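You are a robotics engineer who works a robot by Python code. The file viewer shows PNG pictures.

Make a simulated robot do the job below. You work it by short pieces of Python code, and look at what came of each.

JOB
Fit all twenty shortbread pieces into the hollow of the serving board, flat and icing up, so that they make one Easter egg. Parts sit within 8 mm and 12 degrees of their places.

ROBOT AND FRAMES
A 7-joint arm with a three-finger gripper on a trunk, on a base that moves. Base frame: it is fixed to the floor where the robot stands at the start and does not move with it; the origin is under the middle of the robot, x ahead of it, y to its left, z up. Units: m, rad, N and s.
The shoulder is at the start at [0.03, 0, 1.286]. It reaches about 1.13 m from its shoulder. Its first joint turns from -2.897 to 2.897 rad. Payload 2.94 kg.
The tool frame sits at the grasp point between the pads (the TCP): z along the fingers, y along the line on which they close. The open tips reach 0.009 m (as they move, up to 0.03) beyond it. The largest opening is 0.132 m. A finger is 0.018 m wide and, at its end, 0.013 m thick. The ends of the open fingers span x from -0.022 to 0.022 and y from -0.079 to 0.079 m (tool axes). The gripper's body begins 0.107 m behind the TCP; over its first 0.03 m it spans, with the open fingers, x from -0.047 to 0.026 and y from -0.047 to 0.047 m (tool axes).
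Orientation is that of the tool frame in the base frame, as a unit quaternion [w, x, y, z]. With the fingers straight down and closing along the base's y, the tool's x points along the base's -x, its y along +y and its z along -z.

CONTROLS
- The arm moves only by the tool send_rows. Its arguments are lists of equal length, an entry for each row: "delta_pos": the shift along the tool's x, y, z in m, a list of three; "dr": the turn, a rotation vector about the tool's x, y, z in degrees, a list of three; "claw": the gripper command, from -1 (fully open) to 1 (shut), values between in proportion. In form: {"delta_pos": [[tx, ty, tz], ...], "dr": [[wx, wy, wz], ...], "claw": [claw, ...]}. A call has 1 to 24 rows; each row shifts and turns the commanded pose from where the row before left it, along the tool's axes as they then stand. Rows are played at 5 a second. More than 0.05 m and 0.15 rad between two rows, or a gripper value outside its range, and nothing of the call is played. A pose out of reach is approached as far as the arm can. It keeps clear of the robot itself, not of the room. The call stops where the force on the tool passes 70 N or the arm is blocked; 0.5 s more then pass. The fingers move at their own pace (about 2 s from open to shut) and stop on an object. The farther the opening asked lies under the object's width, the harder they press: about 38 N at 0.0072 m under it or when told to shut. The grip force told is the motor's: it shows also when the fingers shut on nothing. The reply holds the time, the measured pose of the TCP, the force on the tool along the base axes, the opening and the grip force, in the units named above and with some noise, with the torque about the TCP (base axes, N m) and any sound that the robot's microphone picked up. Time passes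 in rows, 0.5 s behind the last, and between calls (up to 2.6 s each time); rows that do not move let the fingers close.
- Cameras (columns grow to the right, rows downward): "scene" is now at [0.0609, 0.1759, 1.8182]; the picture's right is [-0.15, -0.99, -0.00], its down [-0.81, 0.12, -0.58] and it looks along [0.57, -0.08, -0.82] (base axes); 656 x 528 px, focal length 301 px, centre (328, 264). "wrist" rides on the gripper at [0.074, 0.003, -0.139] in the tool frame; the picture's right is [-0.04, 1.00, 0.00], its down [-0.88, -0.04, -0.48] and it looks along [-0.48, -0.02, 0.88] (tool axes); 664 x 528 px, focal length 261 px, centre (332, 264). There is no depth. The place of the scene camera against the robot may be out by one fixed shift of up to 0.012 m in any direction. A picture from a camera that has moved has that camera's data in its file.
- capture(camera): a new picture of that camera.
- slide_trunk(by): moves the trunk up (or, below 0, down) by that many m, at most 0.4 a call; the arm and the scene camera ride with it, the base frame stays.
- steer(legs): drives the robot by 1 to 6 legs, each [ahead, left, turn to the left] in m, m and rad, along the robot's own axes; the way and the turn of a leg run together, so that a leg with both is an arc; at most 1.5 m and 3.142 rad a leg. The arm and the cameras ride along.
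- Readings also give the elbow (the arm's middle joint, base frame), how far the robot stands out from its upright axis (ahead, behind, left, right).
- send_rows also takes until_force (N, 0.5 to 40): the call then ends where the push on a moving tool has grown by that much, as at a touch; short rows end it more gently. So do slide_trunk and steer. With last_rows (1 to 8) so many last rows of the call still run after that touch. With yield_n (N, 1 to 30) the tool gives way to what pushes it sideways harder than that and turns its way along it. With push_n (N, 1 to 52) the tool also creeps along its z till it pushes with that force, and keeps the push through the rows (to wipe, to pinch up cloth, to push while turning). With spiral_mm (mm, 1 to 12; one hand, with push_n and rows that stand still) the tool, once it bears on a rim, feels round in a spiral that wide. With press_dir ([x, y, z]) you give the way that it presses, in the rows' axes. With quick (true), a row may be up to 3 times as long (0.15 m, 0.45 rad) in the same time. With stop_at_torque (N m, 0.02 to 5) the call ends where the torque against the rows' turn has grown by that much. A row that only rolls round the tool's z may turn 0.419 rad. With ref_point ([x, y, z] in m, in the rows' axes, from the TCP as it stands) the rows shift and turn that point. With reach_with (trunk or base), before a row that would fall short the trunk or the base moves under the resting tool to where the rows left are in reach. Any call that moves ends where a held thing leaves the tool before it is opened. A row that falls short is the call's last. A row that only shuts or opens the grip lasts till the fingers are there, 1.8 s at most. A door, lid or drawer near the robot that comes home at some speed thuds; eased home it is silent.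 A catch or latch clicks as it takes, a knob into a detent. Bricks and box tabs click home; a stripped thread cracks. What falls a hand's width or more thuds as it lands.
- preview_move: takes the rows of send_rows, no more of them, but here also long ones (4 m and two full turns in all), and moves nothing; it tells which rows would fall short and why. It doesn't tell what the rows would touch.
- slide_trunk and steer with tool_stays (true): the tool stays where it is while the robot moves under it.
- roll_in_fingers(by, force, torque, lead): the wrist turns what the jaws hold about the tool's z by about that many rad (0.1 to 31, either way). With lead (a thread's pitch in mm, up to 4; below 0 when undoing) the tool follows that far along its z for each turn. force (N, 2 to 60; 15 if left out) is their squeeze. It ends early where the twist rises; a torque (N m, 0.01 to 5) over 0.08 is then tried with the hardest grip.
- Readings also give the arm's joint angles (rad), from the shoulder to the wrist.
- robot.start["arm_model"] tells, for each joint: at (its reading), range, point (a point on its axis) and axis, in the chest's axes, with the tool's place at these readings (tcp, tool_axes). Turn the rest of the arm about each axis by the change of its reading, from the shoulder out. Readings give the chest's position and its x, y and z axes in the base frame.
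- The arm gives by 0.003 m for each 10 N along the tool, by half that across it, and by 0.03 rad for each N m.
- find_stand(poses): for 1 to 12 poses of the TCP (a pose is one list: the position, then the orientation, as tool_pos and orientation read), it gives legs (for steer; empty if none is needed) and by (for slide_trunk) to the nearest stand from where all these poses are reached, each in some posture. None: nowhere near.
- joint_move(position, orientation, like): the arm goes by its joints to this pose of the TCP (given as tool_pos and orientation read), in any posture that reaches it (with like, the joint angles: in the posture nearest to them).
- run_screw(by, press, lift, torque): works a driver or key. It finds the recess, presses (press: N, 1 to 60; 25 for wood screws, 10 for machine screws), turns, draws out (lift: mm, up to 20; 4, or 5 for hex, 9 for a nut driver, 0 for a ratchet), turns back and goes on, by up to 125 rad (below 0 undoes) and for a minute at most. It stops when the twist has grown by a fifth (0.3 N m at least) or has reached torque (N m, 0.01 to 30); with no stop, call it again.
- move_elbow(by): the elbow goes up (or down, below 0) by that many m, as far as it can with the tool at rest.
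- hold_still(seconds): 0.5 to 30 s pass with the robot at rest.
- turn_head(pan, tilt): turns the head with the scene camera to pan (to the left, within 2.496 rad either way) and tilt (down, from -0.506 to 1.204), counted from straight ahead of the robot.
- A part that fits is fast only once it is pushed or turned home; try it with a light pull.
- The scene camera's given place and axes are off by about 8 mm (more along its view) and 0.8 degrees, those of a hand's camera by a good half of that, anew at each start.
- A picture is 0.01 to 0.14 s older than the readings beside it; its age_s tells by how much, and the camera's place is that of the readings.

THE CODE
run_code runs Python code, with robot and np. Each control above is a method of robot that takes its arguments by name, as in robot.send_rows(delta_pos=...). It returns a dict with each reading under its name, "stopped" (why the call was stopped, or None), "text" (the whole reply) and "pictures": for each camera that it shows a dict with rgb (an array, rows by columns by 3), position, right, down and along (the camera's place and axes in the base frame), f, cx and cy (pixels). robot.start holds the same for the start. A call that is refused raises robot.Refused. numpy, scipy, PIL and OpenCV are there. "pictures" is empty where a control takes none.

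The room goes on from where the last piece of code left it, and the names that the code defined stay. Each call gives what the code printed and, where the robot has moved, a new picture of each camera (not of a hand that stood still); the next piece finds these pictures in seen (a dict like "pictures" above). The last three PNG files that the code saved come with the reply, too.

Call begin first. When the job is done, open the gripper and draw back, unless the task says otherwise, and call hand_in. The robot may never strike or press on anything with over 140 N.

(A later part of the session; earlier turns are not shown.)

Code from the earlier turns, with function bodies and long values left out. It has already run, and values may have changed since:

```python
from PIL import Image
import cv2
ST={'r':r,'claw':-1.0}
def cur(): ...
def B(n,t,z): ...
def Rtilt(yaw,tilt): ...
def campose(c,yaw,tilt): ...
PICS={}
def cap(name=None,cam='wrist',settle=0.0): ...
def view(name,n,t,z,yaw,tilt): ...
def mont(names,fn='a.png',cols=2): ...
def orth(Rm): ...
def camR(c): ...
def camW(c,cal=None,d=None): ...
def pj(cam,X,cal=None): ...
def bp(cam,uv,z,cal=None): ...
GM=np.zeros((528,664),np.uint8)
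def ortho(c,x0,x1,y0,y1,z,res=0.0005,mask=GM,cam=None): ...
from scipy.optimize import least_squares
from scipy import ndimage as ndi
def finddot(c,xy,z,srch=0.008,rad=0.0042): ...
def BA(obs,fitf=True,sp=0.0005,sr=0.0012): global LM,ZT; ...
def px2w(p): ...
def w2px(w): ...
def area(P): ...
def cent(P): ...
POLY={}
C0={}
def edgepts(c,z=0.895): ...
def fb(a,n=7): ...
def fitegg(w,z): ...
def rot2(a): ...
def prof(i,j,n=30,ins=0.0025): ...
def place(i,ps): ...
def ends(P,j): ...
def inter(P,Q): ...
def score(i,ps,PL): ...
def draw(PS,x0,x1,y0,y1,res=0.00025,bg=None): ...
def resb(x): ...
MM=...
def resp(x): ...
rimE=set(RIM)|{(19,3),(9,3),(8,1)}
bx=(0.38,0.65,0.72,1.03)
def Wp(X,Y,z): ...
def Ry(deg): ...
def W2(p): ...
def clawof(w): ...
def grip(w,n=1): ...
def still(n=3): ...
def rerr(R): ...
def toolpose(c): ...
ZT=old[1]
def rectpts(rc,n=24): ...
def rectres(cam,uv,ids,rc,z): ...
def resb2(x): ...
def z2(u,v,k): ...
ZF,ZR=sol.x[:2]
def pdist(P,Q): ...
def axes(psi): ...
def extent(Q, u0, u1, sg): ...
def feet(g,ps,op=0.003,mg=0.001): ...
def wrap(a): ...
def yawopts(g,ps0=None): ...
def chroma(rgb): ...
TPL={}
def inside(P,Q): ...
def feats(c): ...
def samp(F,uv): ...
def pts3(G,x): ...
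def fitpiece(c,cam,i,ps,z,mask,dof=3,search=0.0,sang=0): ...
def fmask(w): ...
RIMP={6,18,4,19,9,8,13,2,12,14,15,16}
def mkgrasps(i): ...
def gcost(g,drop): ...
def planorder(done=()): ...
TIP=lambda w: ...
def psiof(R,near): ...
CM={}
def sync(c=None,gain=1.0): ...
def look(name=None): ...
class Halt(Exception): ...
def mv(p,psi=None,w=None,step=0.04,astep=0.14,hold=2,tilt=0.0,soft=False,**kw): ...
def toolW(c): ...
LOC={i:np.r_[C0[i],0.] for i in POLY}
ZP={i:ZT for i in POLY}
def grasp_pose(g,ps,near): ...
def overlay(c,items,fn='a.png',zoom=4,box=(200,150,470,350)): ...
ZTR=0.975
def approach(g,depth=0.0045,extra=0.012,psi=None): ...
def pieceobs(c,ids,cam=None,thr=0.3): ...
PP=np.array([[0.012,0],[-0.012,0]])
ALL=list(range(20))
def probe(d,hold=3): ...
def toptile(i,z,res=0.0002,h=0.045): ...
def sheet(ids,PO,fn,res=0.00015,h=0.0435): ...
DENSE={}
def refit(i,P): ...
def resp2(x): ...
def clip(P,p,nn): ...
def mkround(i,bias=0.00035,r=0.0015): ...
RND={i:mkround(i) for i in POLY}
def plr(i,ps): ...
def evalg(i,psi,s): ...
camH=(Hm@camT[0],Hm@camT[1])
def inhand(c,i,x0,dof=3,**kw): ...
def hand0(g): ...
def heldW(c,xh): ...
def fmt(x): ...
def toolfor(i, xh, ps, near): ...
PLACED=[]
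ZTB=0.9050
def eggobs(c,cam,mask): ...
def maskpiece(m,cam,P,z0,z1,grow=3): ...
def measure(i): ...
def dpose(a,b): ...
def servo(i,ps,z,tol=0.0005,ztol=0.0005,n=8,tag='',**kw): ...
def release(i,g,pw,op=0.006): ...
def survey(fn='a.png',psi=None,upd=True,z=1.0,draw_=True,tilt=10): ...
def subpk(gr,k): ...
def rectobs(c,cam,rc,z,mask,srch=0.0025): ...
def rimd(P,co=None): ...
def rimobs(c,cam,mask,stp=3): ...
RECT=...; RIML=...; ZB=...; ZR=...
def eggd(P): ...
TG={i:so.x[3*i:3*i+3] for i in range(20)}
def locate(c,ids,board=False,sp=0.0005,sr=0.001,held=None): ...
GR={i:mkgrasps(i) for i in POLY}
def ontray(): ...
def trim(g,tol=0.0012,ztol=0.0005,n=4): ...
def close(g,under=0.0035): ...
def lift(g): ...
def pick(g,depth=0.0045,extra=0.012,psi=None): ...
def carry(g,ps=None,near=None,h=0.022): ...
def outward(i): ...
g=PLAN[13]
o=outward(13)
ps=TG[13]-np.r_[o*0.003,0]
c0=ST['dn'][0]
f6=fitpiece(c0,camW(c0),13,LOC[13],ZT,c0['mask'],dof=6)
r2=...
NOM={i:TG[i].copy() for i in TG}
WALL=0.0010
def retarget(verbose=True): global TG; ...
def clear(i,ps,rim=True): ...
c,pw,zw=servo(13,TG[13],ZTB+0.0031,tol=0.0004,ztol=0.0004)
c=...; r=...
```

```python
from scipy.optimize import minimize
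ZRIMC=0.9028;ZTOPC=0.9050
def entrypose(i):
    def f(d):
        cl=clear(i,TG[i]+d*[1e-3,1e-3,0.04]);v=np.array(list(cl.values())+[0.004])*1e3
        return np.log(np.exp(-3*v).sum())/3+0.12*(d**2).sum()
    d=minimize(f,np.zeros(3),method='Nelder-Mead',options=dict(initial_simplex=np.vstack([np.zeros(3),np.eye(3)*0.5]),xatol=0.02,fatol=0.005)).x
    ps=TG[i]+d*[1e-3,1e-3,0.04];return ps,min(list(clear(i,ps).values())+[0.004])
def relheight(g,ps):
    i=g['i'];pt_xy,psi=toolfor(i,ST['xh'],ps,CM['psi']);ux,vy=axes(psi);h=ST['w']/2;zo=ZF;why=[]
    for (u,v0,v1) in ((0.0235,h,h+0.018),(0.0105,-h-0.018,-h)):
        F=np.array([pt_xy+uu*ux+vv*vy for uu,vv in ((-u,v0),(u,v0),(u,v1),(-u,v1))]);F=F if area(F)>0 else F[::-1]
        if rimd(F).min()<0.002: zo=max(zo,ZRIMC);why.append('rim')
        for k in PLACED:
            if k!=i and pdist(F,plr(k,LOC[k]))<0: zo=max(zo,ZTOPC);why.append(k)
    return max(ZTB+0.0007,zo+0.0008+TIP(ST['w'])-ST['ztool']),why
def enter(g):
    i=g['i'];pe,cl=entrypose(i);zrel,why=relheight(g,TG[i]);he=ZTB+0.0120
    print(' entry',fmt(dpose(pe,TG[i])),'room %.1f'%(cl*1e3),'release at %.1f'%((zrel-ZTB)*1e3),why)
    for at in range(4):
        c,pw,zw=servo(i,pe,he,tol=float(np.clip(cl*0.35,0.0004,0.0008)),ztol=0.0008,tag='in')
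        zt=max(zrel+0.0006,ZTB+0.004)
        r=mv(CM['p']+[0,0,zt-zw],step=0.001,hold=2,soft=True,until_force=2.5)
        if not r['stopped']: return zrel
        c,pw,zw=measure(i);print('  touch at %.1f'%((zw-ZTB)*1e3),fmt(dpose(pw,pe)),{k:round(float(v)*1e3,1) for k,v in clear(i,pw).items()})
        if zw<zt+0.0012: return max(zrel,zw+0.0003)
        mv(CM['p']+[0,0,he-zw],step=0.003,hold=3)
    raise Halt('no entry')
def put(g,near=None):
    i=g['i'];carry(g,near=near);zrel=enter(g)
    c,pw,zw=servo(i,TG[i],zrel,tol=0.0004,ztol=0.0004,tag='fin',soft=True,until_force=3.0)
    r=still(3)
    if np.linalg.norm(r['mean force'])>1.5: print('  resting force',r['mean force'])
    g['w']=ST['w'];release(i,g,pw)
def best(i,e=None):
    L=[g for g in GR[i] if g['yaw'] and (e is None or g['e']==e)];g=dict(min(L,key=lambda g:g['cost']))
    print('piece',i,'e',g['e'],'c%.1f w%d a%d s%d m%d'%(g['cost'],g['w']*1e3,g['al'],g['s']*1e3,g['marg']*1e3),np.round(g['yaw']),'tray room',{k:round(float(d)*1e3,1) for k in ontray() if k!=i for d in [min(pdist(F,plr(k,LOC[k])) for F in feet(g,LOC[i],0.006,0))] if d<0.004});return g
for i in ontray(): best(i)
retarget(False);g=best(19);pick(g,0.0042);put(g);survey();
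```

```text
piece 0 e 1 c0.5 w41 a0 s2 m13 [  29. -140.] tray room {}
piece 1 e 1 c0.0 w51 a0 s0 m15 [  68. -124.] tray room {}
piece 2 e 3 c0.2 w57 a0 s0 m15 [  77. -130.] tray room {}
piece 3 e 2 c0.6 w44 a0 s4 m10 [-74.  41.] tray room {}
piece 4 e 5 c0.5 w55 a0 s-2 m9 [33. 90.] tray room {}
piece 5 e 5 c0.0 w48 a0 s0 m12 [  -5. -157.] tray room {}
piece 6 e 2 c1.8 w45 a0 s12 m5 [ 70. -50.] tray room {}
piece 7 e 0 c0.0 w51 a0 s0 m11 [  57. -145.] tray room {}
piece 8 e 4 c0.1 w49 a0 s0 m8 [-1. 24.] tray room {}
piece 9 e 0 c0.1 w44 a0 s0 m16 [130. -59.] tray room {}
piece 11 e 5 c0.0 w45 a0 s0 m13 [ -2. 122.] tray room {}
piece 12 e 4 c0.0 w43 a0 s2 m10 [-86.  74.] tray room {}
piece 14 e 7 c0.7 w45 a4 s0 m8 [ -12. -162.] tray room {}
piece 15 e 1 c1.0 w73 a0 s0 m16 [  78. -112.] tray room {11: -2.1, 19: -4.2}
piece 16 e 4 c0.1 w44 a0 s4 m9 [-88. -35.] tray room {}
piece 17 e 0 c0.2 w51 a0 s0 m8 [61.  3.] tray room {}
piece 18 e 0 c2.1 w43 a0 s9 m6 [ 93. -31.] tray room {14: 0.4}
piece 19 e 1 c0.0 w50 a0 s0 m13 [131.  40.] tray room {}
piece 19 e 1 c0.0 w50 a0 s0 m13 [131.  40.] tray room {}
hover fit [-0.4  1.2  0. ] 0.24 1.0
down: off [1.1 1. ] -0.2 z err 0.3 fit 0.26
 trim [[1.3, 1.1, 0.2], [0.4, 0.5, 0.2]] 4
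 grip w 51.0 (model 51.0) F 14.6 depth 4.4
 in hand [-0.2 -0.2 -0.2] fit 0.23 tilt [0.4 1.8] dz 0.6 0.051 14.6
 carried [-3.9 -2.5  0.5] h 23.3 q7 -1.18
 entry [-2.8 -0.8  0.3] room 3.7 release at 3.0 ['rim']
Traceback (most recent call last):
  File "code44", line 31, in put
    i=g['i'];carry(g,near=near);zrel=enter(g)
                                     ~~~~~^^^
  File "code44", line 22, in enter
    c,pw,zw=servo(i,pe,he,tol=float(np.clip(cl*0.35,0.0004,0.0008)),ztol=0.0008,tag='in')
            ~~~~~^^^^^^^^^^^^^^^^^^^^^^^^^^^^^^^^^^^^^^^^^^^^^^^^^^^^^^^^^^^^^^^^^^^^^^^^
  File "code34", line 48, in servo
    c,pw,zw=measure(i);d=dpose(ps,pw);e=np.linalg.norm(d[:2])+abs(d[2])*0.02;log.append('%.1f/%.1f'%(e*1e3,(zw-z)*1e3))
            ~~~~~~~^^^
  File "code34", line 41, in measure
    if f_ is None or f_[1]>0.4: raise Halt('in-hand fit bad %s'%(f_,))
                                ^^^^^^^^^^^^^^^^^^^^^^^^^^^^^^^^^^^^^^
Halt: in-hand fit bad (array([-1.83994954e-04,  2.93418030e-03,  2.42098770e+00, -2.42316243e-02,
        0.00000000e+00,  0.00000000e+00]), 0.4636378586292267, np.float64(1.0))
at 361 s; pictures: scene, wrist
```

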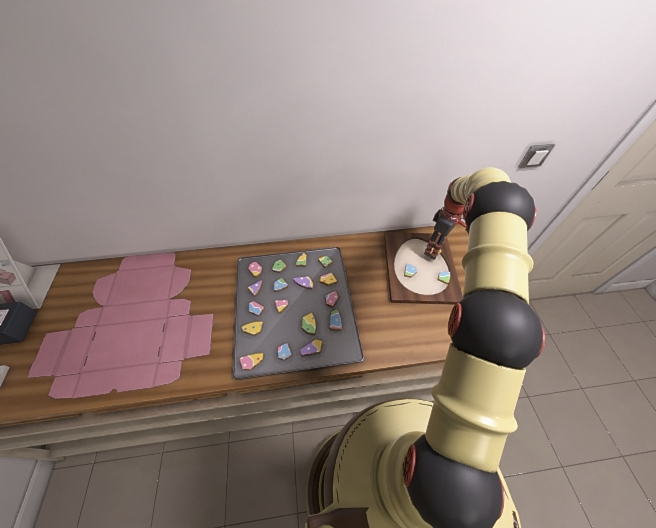

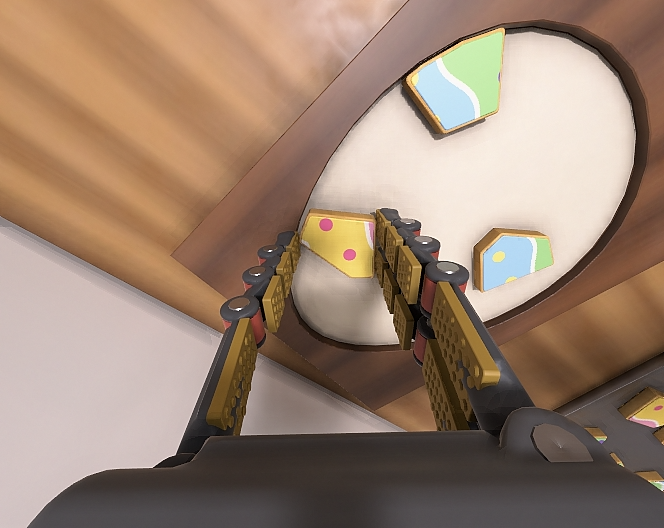

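```python
TPL0=dict(TPL)
for i in POLY:
    G=np.mgrid[-0.045:0.045:0.0006,-0.045:0.045:0.0006].reshape(2,-1).T;di=inside(RND[i],G);G=G[di>0.002];di=di[di>0.002]
    c=PICS['top%d'%i];uv=pj(camW(c),np.c_[G+C0[i],np.full(len(G),ZT)]);TPL[i]=(G,di,{sg:samp(feats(c)[sg],uv) for sg in (0.6,5)})
def fitpiece(c,cam,i,ps,z,mask,dof=3,search=0.0,sang=0):
    G,di,Tm=TPL[i];F=feats(c);x=np.r_[ps[:3],z,0,0]
    def vis(x,sel):
        uv=pj(cam,pts3(G,x));return sel&(ndi.map_coordinates(mask,[uv[:,1],uv[:,0]],order=0,cval=1)==0)
    def prep(m,sg,deg):
        g=G[m]/0.03;Bq=np.linalg.qr(np.stack([g[:,0]**a*g[:,1]**b for a in range(deg+1) for b in range(deg+1-a)],1))[0]
        Tt=Tm[sg][m];Tt=Tt-Bq@(Bq.T@Tt);Tt=Tt/np.sqrt((Tt**2).mean());Gm=G[m]
        def err(x):
            I=samp(F[sg],pj(cam,pts3(Gm,x)));I=I-Bq@(Bq.T@I);return (I/(np.sqrt((I**2).mean())+1e-6)-Tt).ravel()
        return err
    m=vis(x,di>0.003)
    if m.sum()<0.45*(di>0.003).sum(): return None
    if search:
        err=prep(m&(np.arange(len(m))%5==0),5,1);best=None
        for da in np.deg2rad(np.arange(-sang,sang+0.1,5)):
            for dx in np.arange(-search,search+1e-6,0.002):
                for dy in np.arange(-search,search+1e-6,0.002):
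                    y=x+[dx,dy,da,0,0,0];e=(err(y)**2).mean()
                    if best is None or e<best[0]:best=(e,y)
        x=best[1]
    sc=np.array([1e-3,1e-3,0.04,3e-3,0.1,0.1])
    for sg,sel,nd,deg in ((5,di>0.003,3,1),(0.6,di>0,dof,3)):
        m=vis(x,sel)
        if m.sum()<200: return None
        err=prep(m,sg,deg)
        for it in range(12):
            e=err(x);J=np.stack([(err(x+np.eye(6)[k]*sc[k]*0.15)-err(x-np.eye(6)[k]*sc[k]*0.15))/0.3 for k in range(nd)],1)
            wt=1/np.sqrt(1+(e/0.4)**2);d=-np.linalg.solve((J.T*wt)@J+np.eye(nd)*1e-2,(J.T*wt)@e);d=np.clip(d,-1.5,1.5);x[:nd]+=d*sc[:nd]
            if abs(d).max()<0.01:break
    return x,float(np.sqrt((err(x)**2).mean())),m.mean()
for k in ('tray5','tray12','tray2'):
    c=PICS[k];print([(i,fmt(f_[0][:3]-np.r_[C0[i],0]).tolist(),round(f_[1],2)) for i in POLY for f_ in [fitpiece(c,camW(c),i,np.r_[C0[i]+[0.002,-0.001],0.05],ZT,GM)] if f_])
c=look();f_=inhand(c,19,ST['xh']);print(fmt(f_[0]),fmt(ST['xh']),f_[1]);f_=inhand(ST['hc'],19,ST['xh']);print(fmt(f_[0]),f_[1])
```

```text
[(0, [-0.2, 0.1, 0.2], 0.21), (1, [-0.1, 0.2, 0.0], 0.27), (2, [0.0, 0.1, -0.1], 0.25), (4, [-0.0, -0.0, -0.2], 0.17), (5, [0.0, 0.1, 0.0], 0.16), (6, [0.1, -0.0, 0.1], 0.16), (7, [0.0, -0.1, 0.0], 0.18), (8, [-0.0, -0.0, -0.0], 0.13), (9, [0.0, -0.1, -0.0], 0.13), (10, [-0.0, -0.0, -0.0], 0.09), (11, [0.1, 0.0, -0.1], 0.16)]
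[(1, [-0.0, 0.1, 0.1], 0.11), (2, [0.0, 0.1, 0.1], 0.11), (3, [-0.0, 0.1, -0.0], 0.15), (4, [0.1, -0.0, -0.1], 0.12), (5, [0.0, 0.0, 0.1], 0.1), (6, [0.1, -0.0, 0.1], 0.15), (8, [0.0, -0.0, 0.0], 0.18), (9, [0.1, -0.1, -0.1], 0.19), (10, [0.0, -0.0, 0.0], 0.17), (11, [0.1, 0.0, -0.0], 0.32), (12, [-0.0, 0.1, 0.1], 0.15), (14, [0.1, -0.0, -0.0], 0.21), (15, [0.1, 0.0, 0.0], 0.23), (16, [-0.1, 0.0, 0.1], 0.18), (18, [0.0, -0.0, 0.0], 0.21), (19, [0.1, -0.1, -0.1], 0.34)]
[(7, [0.1, -0.2, 0.3], 0.22), (8, [0.1, -0.0, -0.0], 0.16), (9, [0.1, 0.0, 0.1], 0.14), (12, [-0.0, 0.1, 0.1], 0.1), (13, [0.0, -0.0, -0.1], 0.18), (14, [-0.0, 0.0, 0.3], 0.17), (15, [0.0, -0.1, 0.0], 0.18), (16, [-0.1, 0.0, -0.0], 0.1), (17, [-0.0, 0.0, -0.0], 0.13), (18, [-0.1, 0.0, -0.0], 0.17), (19, [-0.0, -0.1, -0.2], 0.19)]
[-1.000e-01  3.000e+00  1.384e+02] [ -0.2   2.9 138.6] 0.1410577621075825
[-1.000e-01  3.000e+00  1.384e+02] 0.16728422060779635
at 361 s; pictures: none, as the robot has not moved
```

```python
def finish(g):
    i=g['i'];zrel=enter(g)
    c,pw,zw=servo(i,TG[i],zrel,tol=0.0004,ztol=0.0004,tag='fin',soft=True,until_force=3.0)
    r=still(3)
    if np.linalg.norm(r['mean force'])>1.5: print('  resting force',r['mean force'])
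    g['w']=ST['w'];release(i,g,pw)
def put(g,near=None): carry(g,near=near);finish(g)
finish(g);survey();
```

```text
entry [-2.8 -0.8  0.3] room 3.7 release at 3.0 ['rim']
 servo in ['1.1/0.3', '0.3/0.8'] err [-0.3  0.2 -0. ] {'rim': 3.9} (25, 44, 0.24)
 servo fin ['3.2/0.7', '1.6/-0.7', '0.6/0.1', '0.7/0.7', '1.0/-0.5', '0.5/-0.6', '0.4/0.2'] err [0.3 0.1 0.2] {'rim': 0.6} (26, 47, 0.32)
 released 0.0575 shift [-0.5 -0.8 -0.5] 0.12
 survey (72, 72, 0.19) {13: ('moved', [0.3, -0.0, 0.4], 0.34)}
 off target {10: [-1.3, 0.2, 0.3], 19: [0.0, -0.5, -0.2]}
at 377 s; pictures: scene, wrist, a.png
```

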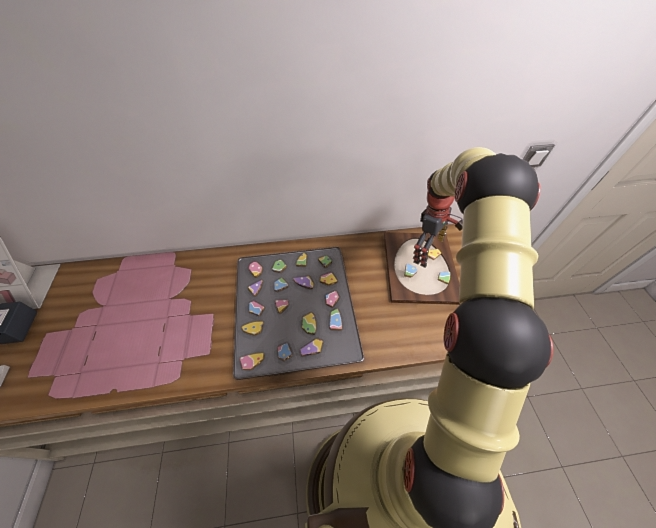

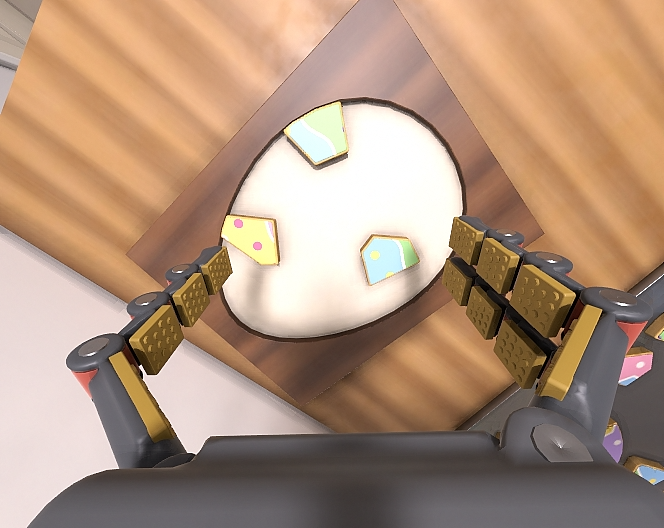

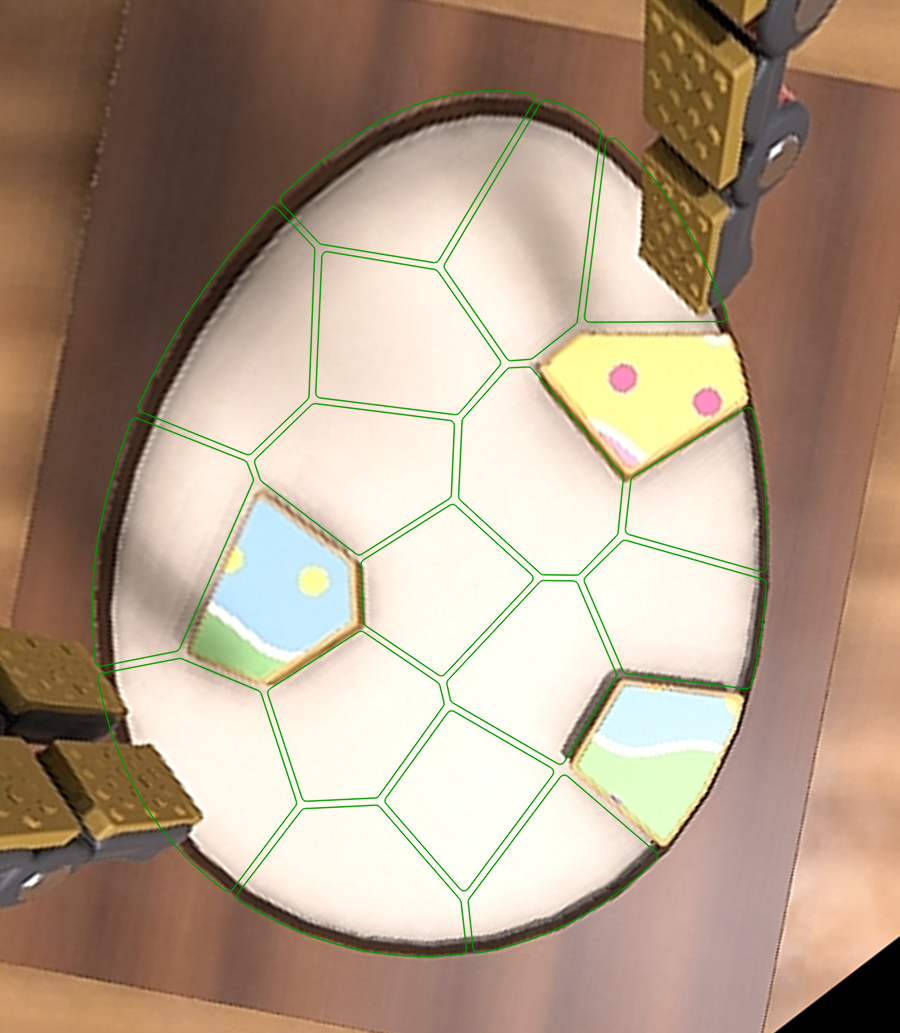

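```python
def relocate(g,dxy,dang=0,depth=0.0045,up=0.004,psi=None,extra=0.012):
    i=g['i'];approach(g,depth,extra,psi);trim(g,ztol=0.0004);close(g)
    p0=CM['p'].copy();mv(p0+[0,0,up],step=0.002,hold=0);mv(p0+np.r_[dxy,up],CM['psi']+dang,step=0.006,astep=0.08,hold=2)
    r=mv(p0+np.r_[dxy,-0.002],step=0.0007,hold=0,soft=True,until_force=2.0)
    c=look();f_=inhand(c,i,hand0(g),search=0.002,sang=5);pw,zw=heldW(c,f_[0]);grip(g['w']+0.008);still(1)
    mv(CM['p']+[0,0,0.02],step=0.006,hold=3);c=look();locate(c,[j for j in ontray() if j!=i]);f_=fitpiece(c,camW(c),i,pw,ZT,c['mask'],search=0.002)
    print(' moved to',fmt(f_[0]),round(f_[1],2),bool(r['stopped']));LOC[i]=f_[0][:3]
    for h in GR[i]: h['yaw']=yawopts(h,LOC[i])
g=dict(min([h for h in GR[15] if h['e']==6],key=lambda h:h['cost']));print(g)
relocate(g,[-0.005,-0.025],psi=wrap(g['psi']))
def release(i,g,pw,op=0.006):
    r=grip(g['w']+op);r=still(1)
    c=look();locate(c,[k for k in PLACED if k!=i],board=True);f_=fitpiece(c,camW(c),i,pw,ZTB,c['mask']);d=dpose(f_[0],pw);ux,vy=axes(CM['psi'])
    print(' released: shift in tool x,y,ang',fmt([d[:2]@ux,d[:2]@vy,d[2]]),round(f_[1],2))
    LOC[i]=f_[0][:3];ZP[i]=ZTB
    if i not in PLACED: PLACED.append(i)
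    mv(CM['p']+[0,0,0.008],step=0.004,hold=0);mv([*CM['p'][:2],ZTR],step=0.03,hold=0)
YB=0.0004
def finish(g):
    i=g['i'];zrel=enter(g);ps=TG[i]-np.r_[axes(CM['psi'])[1]*YB,0]
    if min(list(clear(i,ps).values())+[1])<0.0004: ps=TG[i]
    c,pw,zw=servo(i,ps,zrel,tol=0.0004,ztol=0.0004,tag='fin',soft=True,until_force=3.0)
    r=still(3)
    if np.linalg.norm(r['mean force'])>1.5: print('  resting force',r['mean force'])
    g['w']=ST['w'];release(i,g,pw)
retarget(False);g=best(15);pick(g,0.0042);put(g);survey();
```

```text
{'i': 15, 'psi': np.float64(-14.161412253408878), 's': np.float64(-0.003999999999999986), 'w': np.float64(0.038158142833985), 'v': np.float64(-0.0012235117980716591), 'al': np.float64(9.839831020096291), 'ad': np.float64(0.0), 'marg': 0.012999999999999998, 'u3': np.float64(0.00738725614749355), 'lo': -0.0215, 'hi': 0.0215, 'e': 6, 'cost': np.float64(1.1177651529880643), 'blk': frozenset({10}), 'yaw': None}
hover fit [-0.3  0.5  0.1] 0.17 1.0
down: off [-0.1  0.1] 0.1 z err 1.2 fit 0.14
 trim [[-0.1, 0.0, -1.1], [0.9, -0.0, -0.4]] 7
 grip w 38.2 (model 38.2) F 14.2 depth 4.1
 moved to [ 1.507e+02  6.753e+02 -1.000e-01] 0.16 True
piece 15 e 1 c1.0 w73 a0 s0 m16 [  78. -111.] tray room {}
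hover fit [-0.7  0.7 -0.1] 0.12 1.0
down: off [-1.1  0.5] -0.2 z err 0.7 fit 0.14
 trim [[-1.0, 0.5, -0.5], [-0.0, -0.5, -0.2]] 5
 grip w 74.3 (model 73.4) F 20.0 depth 4.0
 in hand [-0.5 -0.  -0.2] fit 0.13 tilt [-0.1  0.8] dz -0.2 0.0743 20.4
 carried [-1.1 -0.8  0.5] h 21.2 q7 1.62
 entry [ 0.3  0.2 -0.3] room 0.8 release at 2.5 ['rim', 'rim']
 servo in ['2.0/9.2', '0.4/1.1', '0.4/0.1'] err [ 0.3  0.3 -0.1] {10: 0.6, 'rim': 1.1} (51, 29, 0.12)
Traceback (most recent call last):
  File "code46", line 8, in put
    def put(g,near=None): carry(g,near=near);finish(g)
                                             ~~~~~~^^^
  File "code47", line 23, in finish
    c,pw,zw=servo(i,ps,zrel,tol=0.0004,ztol=0.0004,tag='fin',soft=True,until_force=3.0)
            ~~~~~^^^^^^^^^^^^^^^^^^^^^^^^^^^^^^^^^^^^^^^^^^^^^^^^^^^^^^^^^^^^^^^^^^^^^^
  File "code34", line 48, in servo
    c,pw,zw=measure(i);d=dpose(ps,pw);e=np.linalg.norm(d[:2])+abs(d[2])*0.02;log.append('%.1f/%.1f'%(e*1e3,(zw-z)*1e3))
            ~~~~~~~^^^
  File "code34", line 41, in measure
    if f_ is None or f_[1]>0.4: raise Halt('in-hand fit bad %s'%(f_,))
                                ^^^^^^^^^^^^^^^^^^^^^^^^^^^^^^^^^^^^^^
Halt: in-hand fit bad (array([-5.5736194e-04,  5.2831423e-03, -2.9337392e+00, -2.3140226e-02,
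        0.0000000e+00,  0.0000000e+00]), 0.42915024429809945, np.float64(1.0))
at 428 s; pictures: scene, wrist
```

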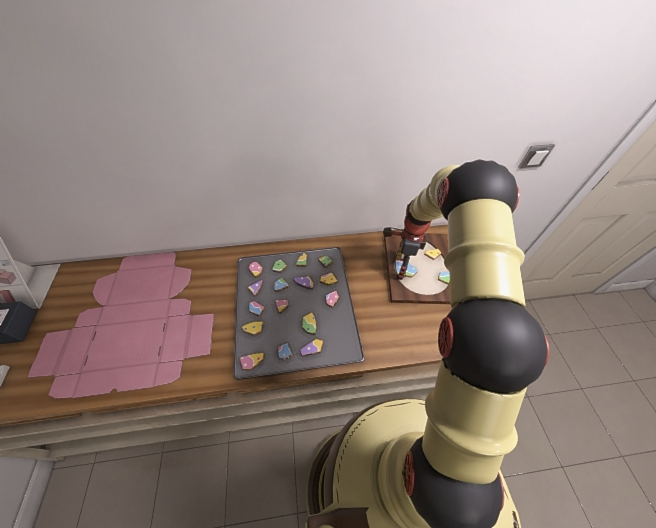

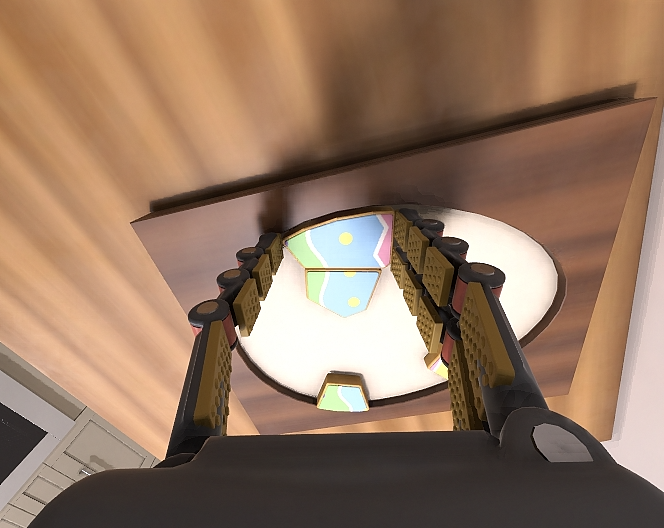

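```python
def measure(i):
    c=look();f_=inhand(c,i,ST['xh'])
    if f_ is None or f_[1]>0.75: raise Halt('in-hand fit bad %s'%(f_,))
    d=np.abs(fmt(f_[0][:3]-ST['xh'])).max()
    if d>0.5: print('  slipped in hand?',fmt(f_[0][:3]-ST['xh']),round(f_[1],2))
    if d>2: raise Halt('slip')
    if f_[1]<0.3 or d>0.5: ST['xh']=f_[0][:3]
    locate(c,[k for k in PLACED if k!=i],board=True,held=(i,ST['xh']));pw,zw=heldW(c,ST['xh']);return c,pw,zw
def final(g,zrel):
    i=g['i'];ps=TG[i]-np.r_[axes(CM['psi'])[1]*YB,0]
    if min(list(clear(i,ps).values())+[1])<0.0004: ps=TG[i]
    c,pw,zw=servo(i,ps,zrel,tol=0.0004,ztol=0.0004,tag='fin',soft=True,until_force=3.0)
    r=still(3)
    if np.linalg.norm(r['mean force'])>1.5: print('  resting force',r['mean force'])
    g['w']=ST['w'];release(i,g,pw)
def finish(g): final(g,enter(g))
final(g,relheight(g,TG[15])[0]);survey();
```

```text
servo fin ['0.4/-0.0', '0.4/-0.0'] err [-0.3 -0.2  0. ] {10: 1.4, 'rim': 0.2} (44, 29, 0.09)
 released: shift in tool x,y,ang [-0.8  0.5  0. ] 0.35
 survey (81, 53, 0.25) {10: ('moved', [0.9, -0.2, -0.7], 0.36), 13: ('moved', [0.1, 0.1, 0.0], 0.4)}
 off target {10: [-1.3, 0.2, 0.3], 15: [0.9, -0.4, -0.0]}
at 435 s; pictures: scene, wrist, a.png
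```

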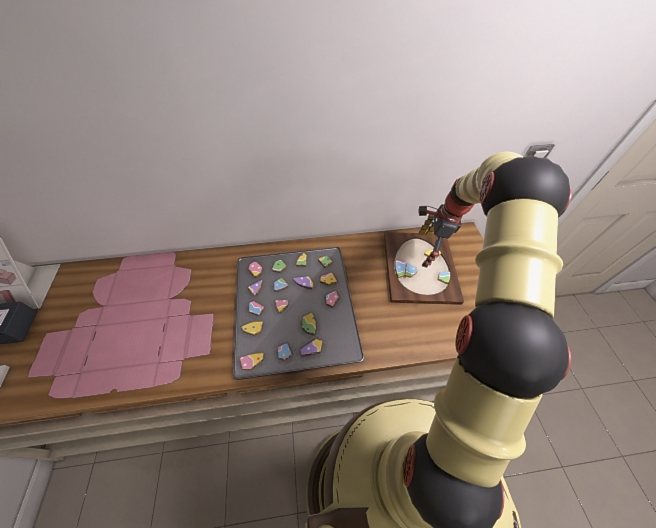

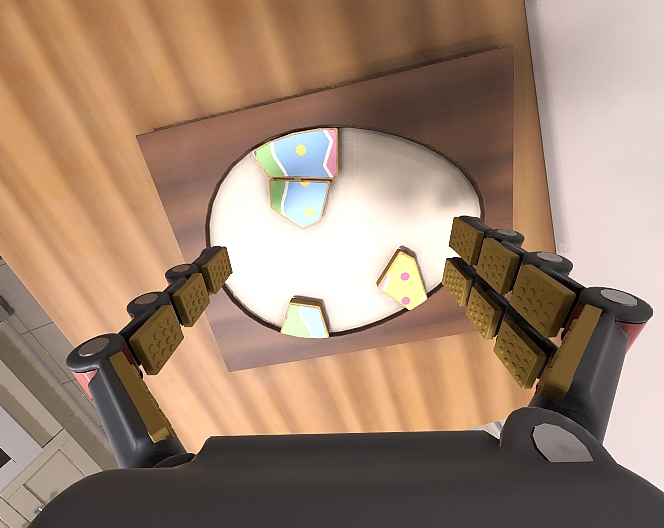

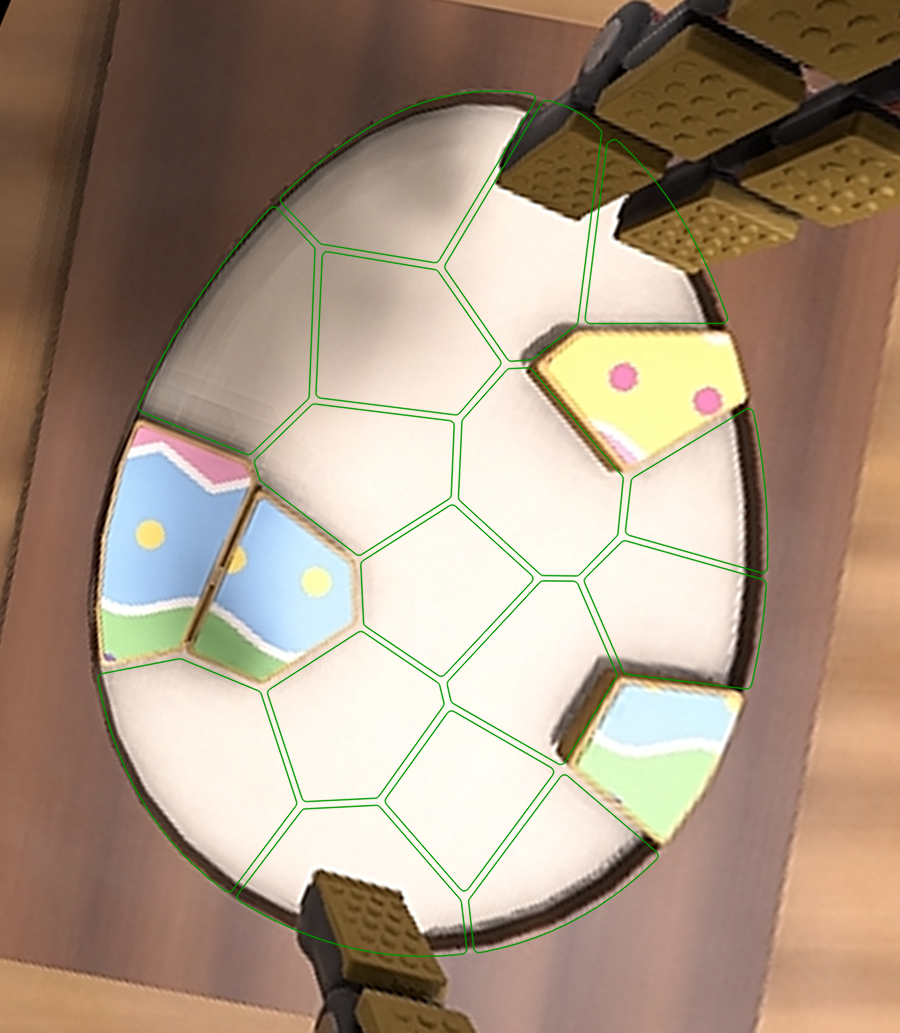

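```python
def locate(c,ids,board=False,sp=0.0005,sr=0.001,held=None,upd=False):
    c['adj']=None;cam=camW(c);m0=c['mask'];m=m0.copy()
    if held is not None: maskpiece(m,camH,plr(held[0],held[1]),-ST['ztool'],-ST['ztool']-0.011,2)
    c['mask']=m;ob=pieceobs(c,ids,cam,thr=0.5);c['mask']=m0;X=[];U=[];S_=[]
    for i,f_ in ob.items():
        X.append(pts3(PP,np.r_[LOC[i],ZP[i],0,0]));U.append(pj(cam,pts3(PP,f_[0])));S_+=[0.3+f_[1]*0.6]*2
    X=np.array(X).reshape(-1,3);U=np.array(U).reshape(-1,2);S_=np.array(S_).reshape(-1,1)
    if board:
        for i in PLACED: maskpiece(m,cam,plr(i,LOC[i]),ZTB,ZF,1)
        ro=rectobs(c,cam,RECT,ZB,m);eo=rimobs(c,cam,m)
    def res(d):
        cm=camW(c,d=d);o=[d[:3]/sp,d[3:]/sr,((pj(cm,X)-U)/S_).ravel()]
        if board and len(ro[1]): o.append(rectres(cm,*ro,RECT,ZB)/0.0006)
        if board and len(eo): o.append(rimd(bp(cm,eo,ZR)[:,:2])/0.0006)
        return np.concatenate(o)
    so=least_squares(res,np.zeros(6),loss='soft_l1',x_scale=1e-3)
    so=least_squares(lambda d:(lambda e:np.r_[e[:6],np.sign(e[6:])*np.sqrt(np.log1p(e[6:]**2))])(res(d)),so.x,x_scale=1e-3);c['adj']=so.x
    c['locinfo']=(sorted(ob),len(ro[1]) if board else 0,len(eo) if board else 0,round(float(np.median(abs(so.fun[6:]))),2) if len(so.fun)>6 else -1)
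    cm=camW(c);c['ob']={}
    for k,(i,f_) in enumerate(ob.items()):
        q=bp(cm,U[2*k:2*k+2],ZP[i])[:,:2];d=q[0]-q[1];ps=np.r_[q.mean(0),LOC[i][2]+np.deg2rad(wrap(np.degrees(np.arctan2(d[1],d[0])-LOC[i][2])))];c['ob'][i]=(ps,f_[1],f_[2])
        dd=dpose(ps,LOC[i])
        if upd and f_[2]>0.85 and f_[1]<0.45 and np.linalg.norm(np.r_[ps[:2],ZP[i]]-cm[0])<0.22 and np.linalg.norm(dd[:2])+abs(dd[2])*0.015>0.0006:
            print('  nudged',i,fmt(dd));LOC[i]=ps
    return toolW(c)
def measure(i):
    c=look();f_=inhand(c,i,ST['xh'])
    if f_ is None or f_[1]>0.75: raise Halt('in-hand fit bad %s'%(f_,))
    d=np.abs(fmt(f_[0][:3]-ST['xh'])).max()
    if d>0.5: print('  slipped in hand?',fmt(f_[0][:3]-ST['xh']),round(f_[1],2))
    if d>2: raise Halt('slip')
    if f_[1]<0.3 or d>0.5: ST['xh']=f_[0][:3]
    locate(c,[k for k in PLACED if k!=i],board=True,held=(i,ST['xh']),upd=True);pw,zw=heldW(c,ST['xh']);return c,pw,zw
def survey(fn='a.png',psi=None,upd=True,z=1.0,draw_=True,tilt=10):
    psi=float(np.clip(CM['psi'],-20,10)) if psi is None else psi
    xy=np.array([0.511,0.868])+axes(psi)[0]*0.01
    mv([*xy,z],psi,w=0.1318,hold=3,tilt=tilt);r=still(4);c=sync(gain=0.5)
    locate(c,PLACED,board=True,sp=0.0007);o={}
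    for i in PLACED:
        if i not in c['ob']: o[i]='not matched';continue
        ps,e,vis=c['ob'][i];d=fmt(dpose(ps,LOC[i]))
        if abs(d[:2]).max()>0.45 or abs(d[2])>0.7: o[i]=('moved',d.tolist(),round(e,2))
        if upd and vis>0.8: LOC[i]=LOC[i]+dpose(ps,LOC[i])*(1 if i in o else 0.6)
    print(' survey',c['locinfo'][1:],o);print(' off nominal',{i:fmt(dpose(LOC[i],NOM[i])).tolist() for i in PLACED if np.linalg.norm(LOC[i][:2]-NOM[i][:2])>0.0015 or abs(dpose(LOC[i],NOM[i])[2])>0.02},'last vs target',fmt(dpose(LOC[PLACED[-1]],TG[PLACED[-1]])))
    im,_=ortho(c,*bx,ZTB,0.0003)
    if draw_:
        for i in TG:
            if i in PLACED: continue
            P=plr(i,TG[i]);cv2.polylines(im,[np.round(np.c_[(P[:,0]-bx[0])/0.0003,(bx[3]-P[:,1])/0.0003]*16).astype(np.int32)],True,(0,150,0),1,cv2.LINE_AA,4)
    Image.fromarray(im).save(fn);ST['sv']=c;return c
survey()
def do(i,e=None,depth=0.0042,**kw):
    retarget(False);g=best(i,e);ST['g']=g;pick(g,depth,**kw);put(g);survey();return g
g=do(14)
```

```text
survey (81, 70, 0.15) {10: ('moved', [0.8, -0.3, -0.5], 0.22)}
 off nominal {} last vs target [ 1.  -0.6  0.1]
piece 14 e 7 c0.7 w45 a4 s0 m8 [ -12. -162.] tray room {}
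hover fit [0.2 1.2 0. ] 0.13 1.0
down: off [-0.9 -0.7] -0.3 z err -1.9 fit 0.12
 trim [[-0.9, -0.4, 1.2], [-0.7, -0.3, -0.2]] 8
 grip w 46.1 (model 45.9) F 14.2 depth 4.0
 in hand [ 0.1 -0.2  0.1] fit 0.14 tilt [0.5 0.5] dz 0.5 0.0461 14.3
 carried [ 0.1  0.9 -0.1] h 21.7 q7 2.46
 entry [ 1.1 -0.3  0.9] room 1.6 release at 4.8 [10, 'rim']
 servo in ['1.9/9.7', '0.8/1.9', '0.7/0.7', '0.3/-0.3'] err [0.2 0.1 0.3] {10: 1.4, 15: 2.5, 'rim': 1.6} (36, 20, 0.19)
  touch at 6.9 [0.5 0.5 0.3] {10: 0.9, 15: 2.2, 'rim': 2.0}
  nudged 10 [ 0.5  0.4 -0. ]
 servo in ['0.7/-0.4', '0.1/-0.3'] err [-0.   0.1 -0.1] {10: 2.1, 15: 2.5, 'rim': 1.6} (36, 20, 0.2)
  touch at 7.0 [-1.   1.1 -0.2] {10: 1.6, 15: 1.3, 'rim': 0.8}
 servo in ['0.4/-0.2'] err [-0.3  0.2 -0.1] {10: 2.1, 15: 2.3, 'rim': 1.4} (38, 20, 0.23)
  touch at 7.0 [-0.5  0.1 -0.2] {10: 2.3, 15: 2.4, 'rim': 1.2}
 servo in ['0.3/-0.2'] err [-0.2  0.  -0.2] {10: 2.2, 15: 2.5, 'rim': 1.4} (37, 13, 0.2)
  touch at 7.2 [-1.   0.7 -0.2] {10: 1.9, 15: 1.6, 'rim': 0.7}
Traceback (most recent call last):
  File "code49", line 54, in do
    retarget(False);g=best(i,e);ST['g']=g;pick(g,depth,**kw);put(g);survey();return g
                                                             ~~~^^^
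  File "code46", line 8, in put
    def put(g,near=None): carry(g,near=near);finish(g)
                                             ~~~~~~^^^
  File "code48", line 17, in finish
    def finish(g): final(g,enter(g))
                           ~~~~~^^^
  File "code44", line 29, in enter
    raise Halt('no entry')
Halt: no entry
at 477 s; pictures: scene, wrist, a.png
```

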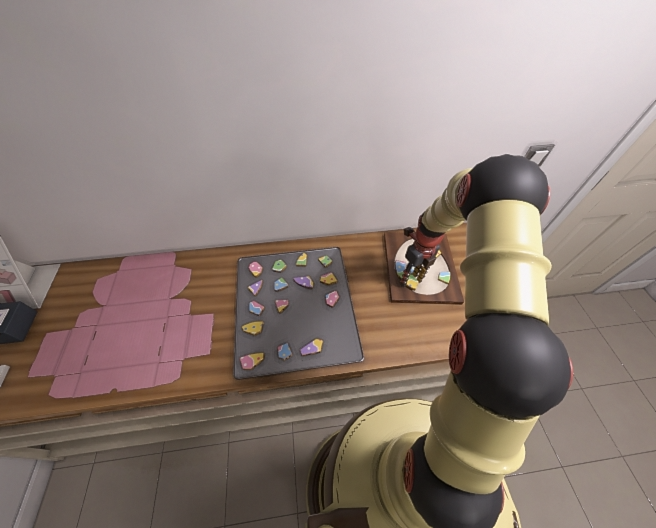

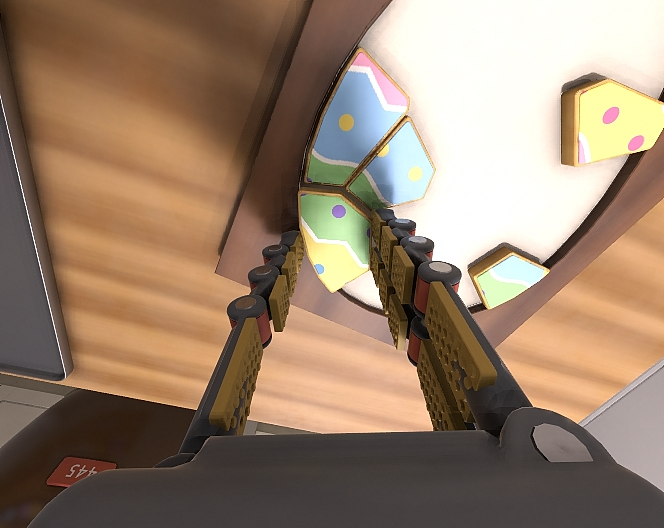

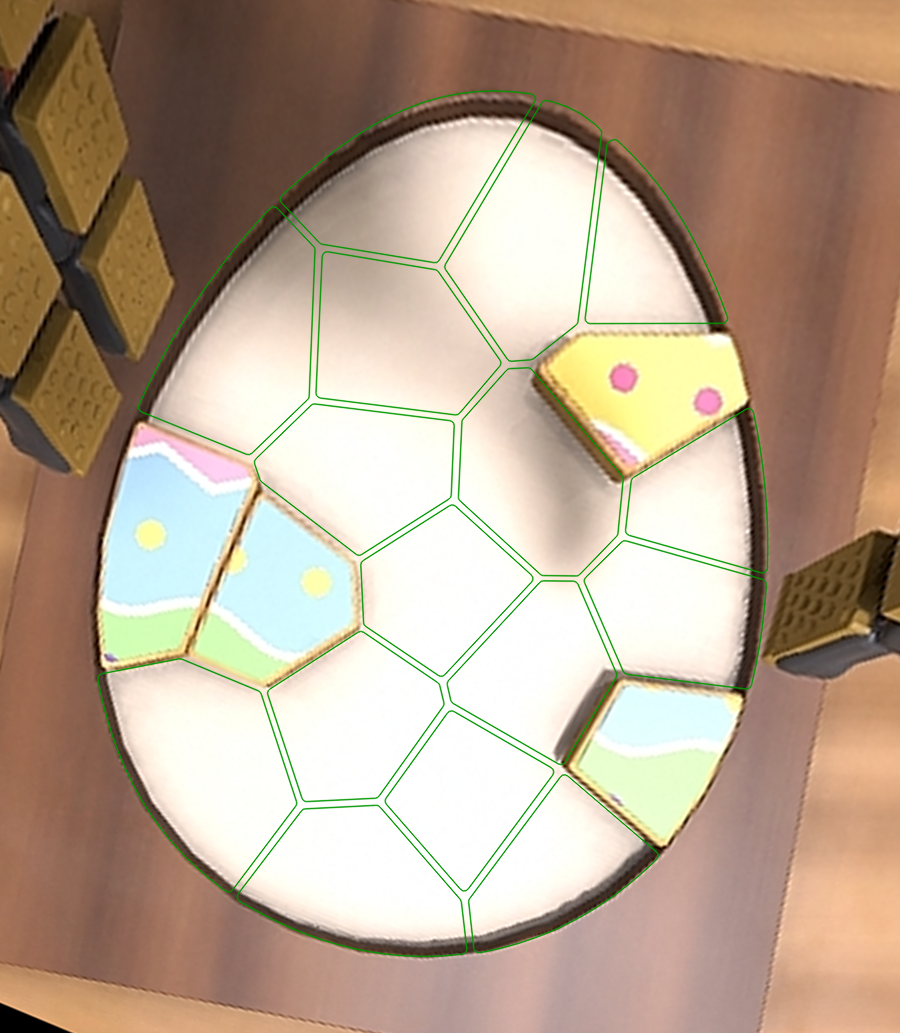

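```python
c=look();locate(c,PLACED,board=True,held=(14,ST['xh']))
a=overlay(c,[(plr(19,LOC[19]),ZTB-0.0015,(255,0,0)),(plr(19,LOC[19]),ZTB-0.0106,(0,255,0)),(plr(19,LOC[19]),ZTB-0.0135,(0,255,255))],None,7,(545,65,664,185))
c2=ST['sv'];u=pj(camW(c2),np.r_[LOC[19][:2],ZTB]).astype(int)
c3=PICS['top9'];u=pj(camW(c3),np.r_[C0[11],ZT]).astype(int).clip(60,600)
b=overlay(c3,[(plr(11,np.r_[C0[11],0]),ZT-0.0015,(255,0,0)),(plr(11,np.r_[C0[11],0]),ZT-0.0106,(0,255,0)),(plr(11,np.r_[C0[11],0]),ZT-0.0135,(0,255,255))],None,7,(u[0]-60,u[1]-60,u[0]+59,u[1]+60))
Image.fromarray(np.hstack([a,b])).save('a.png');print(W2(ST['r']['tool_pos']))
```

```text
[0.44197474 0.79869055 0.9406    ]
at 477 s; pictures: a.png
```

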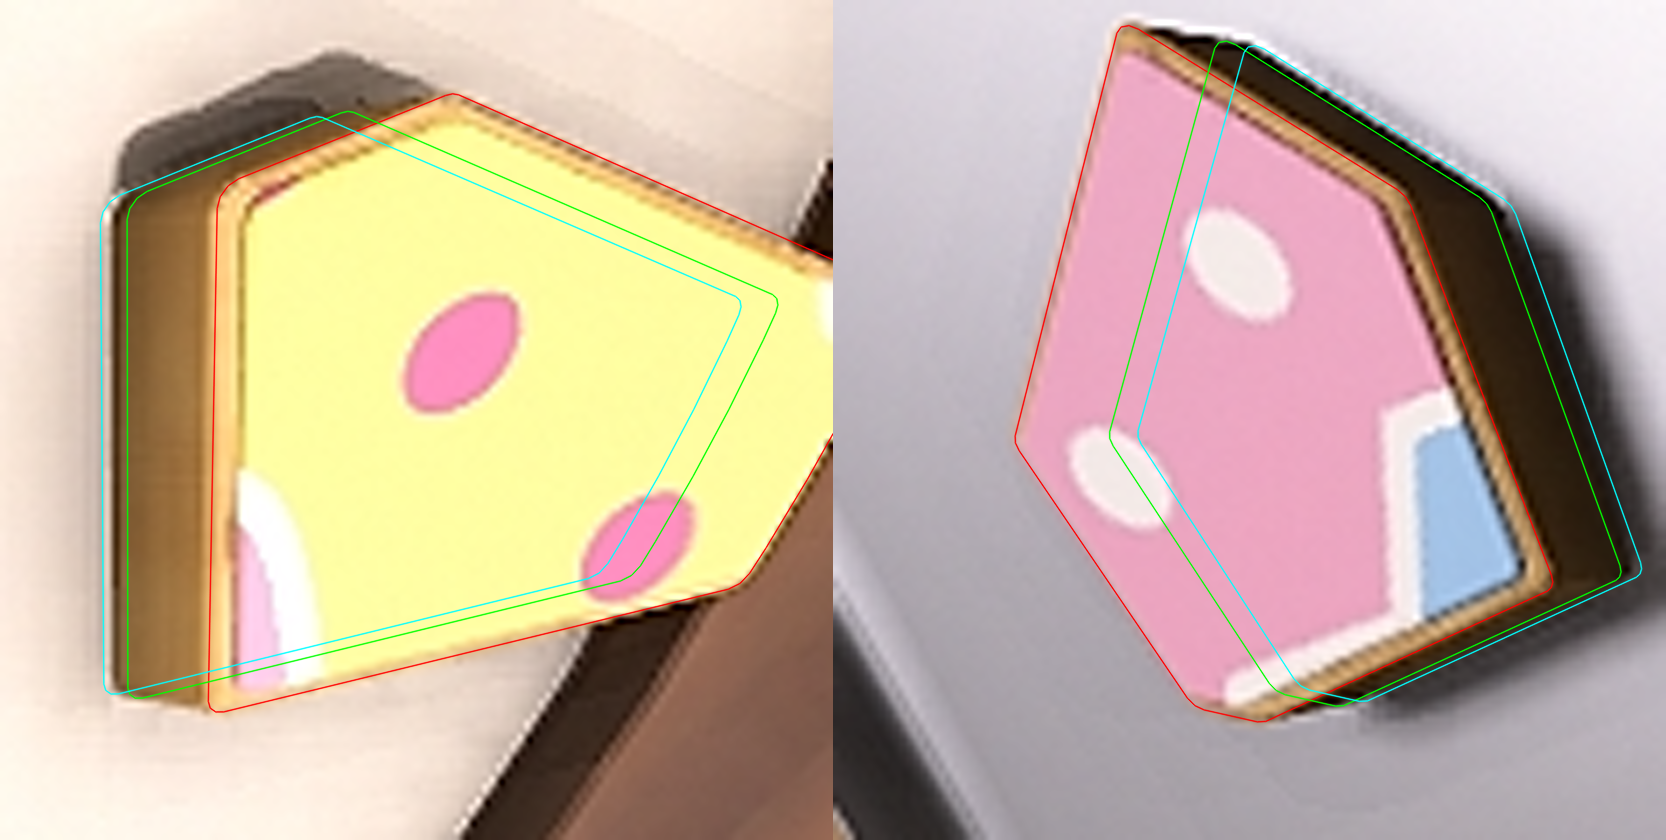

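```python
ZTOPC=0.9079;ZF=0.8920
def putback(g,ps):
    i=g['i'];mv(CM['p']+[0,0,0.01],step=0.004,hold=0);mv([*CM['p'][:2],ZTR],hold=0)
    xy,psi=toolfor(i,ST['xh'],ps,g['yaw'][0]);mv([*xy,ZTR],psi,hold=0);mv([*xy,ZT+ST['ztool']+0.008],step=0.015,hold=3);sync()
    r=mv([*xy,ZT+ST['ztool']-0.003],step=0.0007,hold=0,soft=True,until_force=2.0)
    c=look();pw,zw=heldW(c,ST['xh']);print(bool(r['stopped']),zw-ZT);grip(g['w']+0.01);still(1)
    mv(CM['p']+[0,0,0.02],step=0.006,hold=3);c=look();locate(c,[j for j in ontray() if j!=i]);f_=fitpiece(c,camW(c),i,pw,ZT,c['mask'],search=0.002)
    print(' put at',fmt(f_[0]),round(f_[1],2));LOC[i]=f_[0][:3]
    for h in GR[i]: h['yaw']=yawopts(h,LOC[i])
def enter(g):
    i=g['i'];pe,cl=entrypose(i);zrel,why=relheight(g,TG[i]);he=ZTB+0.0150
    print(' entry',fmt(dpose(pe,TG[i])),'room %.1f'%(cl*1e3),'release at %.1f'%((zrel-ZTB)*1e3),why)
    for at in range(4):
        c,pw,zw=servo(i,pe,he,tol=float(np.clip(cl*0.35,0.0004,0.0008)),ztol=0.0008,tag='in')
        zt=max(zrel+0.0008,ZTB+0.004)
        r=mv(CM['p']+[0,0,zt-zw],step=0.001,hold=2,soft=True,until_force=2.5)
        if not r['stopped']: return zrel
        c,pw,zw=measure(i);print('  touch at %.1f'%((zw-ZTB)*1e3),fmt(dpose(pw,pe)),{k:round(float(v)*1e3,1) for k,v in clear(i,pw).items()})
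        if zw<zt+0.0008: return max(zrel,zw+0.0003)
        mv(CM['p']+[0,0,he-zw],step=0.003,hold=3)
    raise Halt('no entry')
g=ST['g'];putback(g,LOC[14])
DEP=0.0018
retarget(False);g=best(14);ST['g']=g;pick(g,DEP)
c=ST['hc'];Image.fromarray(cv2.resize(c['rgb'][170:320,260:430],None,fx=6,fy=6,interpolation=cv2.INTER_CUBIC)).save('a.png')
```

```text
True -0.00044463321905841013
 put at [ 6.580e+01  7.021e+02 -2.000e-01] 0.13
piece 14 e 7 c0.7 w45 a4 s0 m8 [ -13. -162.] tray room {}
hover fit [0.7 0.5 0. ] 0.14 1.0
down: off [-1.3  0.9] 0.1 z err 2.0 fit 0.12
 trim [[-1.3, 1.0, -2.2], [-0.6, -0.9, -0.6], [-0.2, 0.2, 0.1]] 8
 grip w 46.1 (model 45.9) F 14.6 depth 1.9
 in hand [-0.1 -0.1 -0.1] fit 0.15 tilt [0.2 0. ] dz -0.8 0.0461 14.2
at 503 s; pictures: scene, wrist, a.png
```

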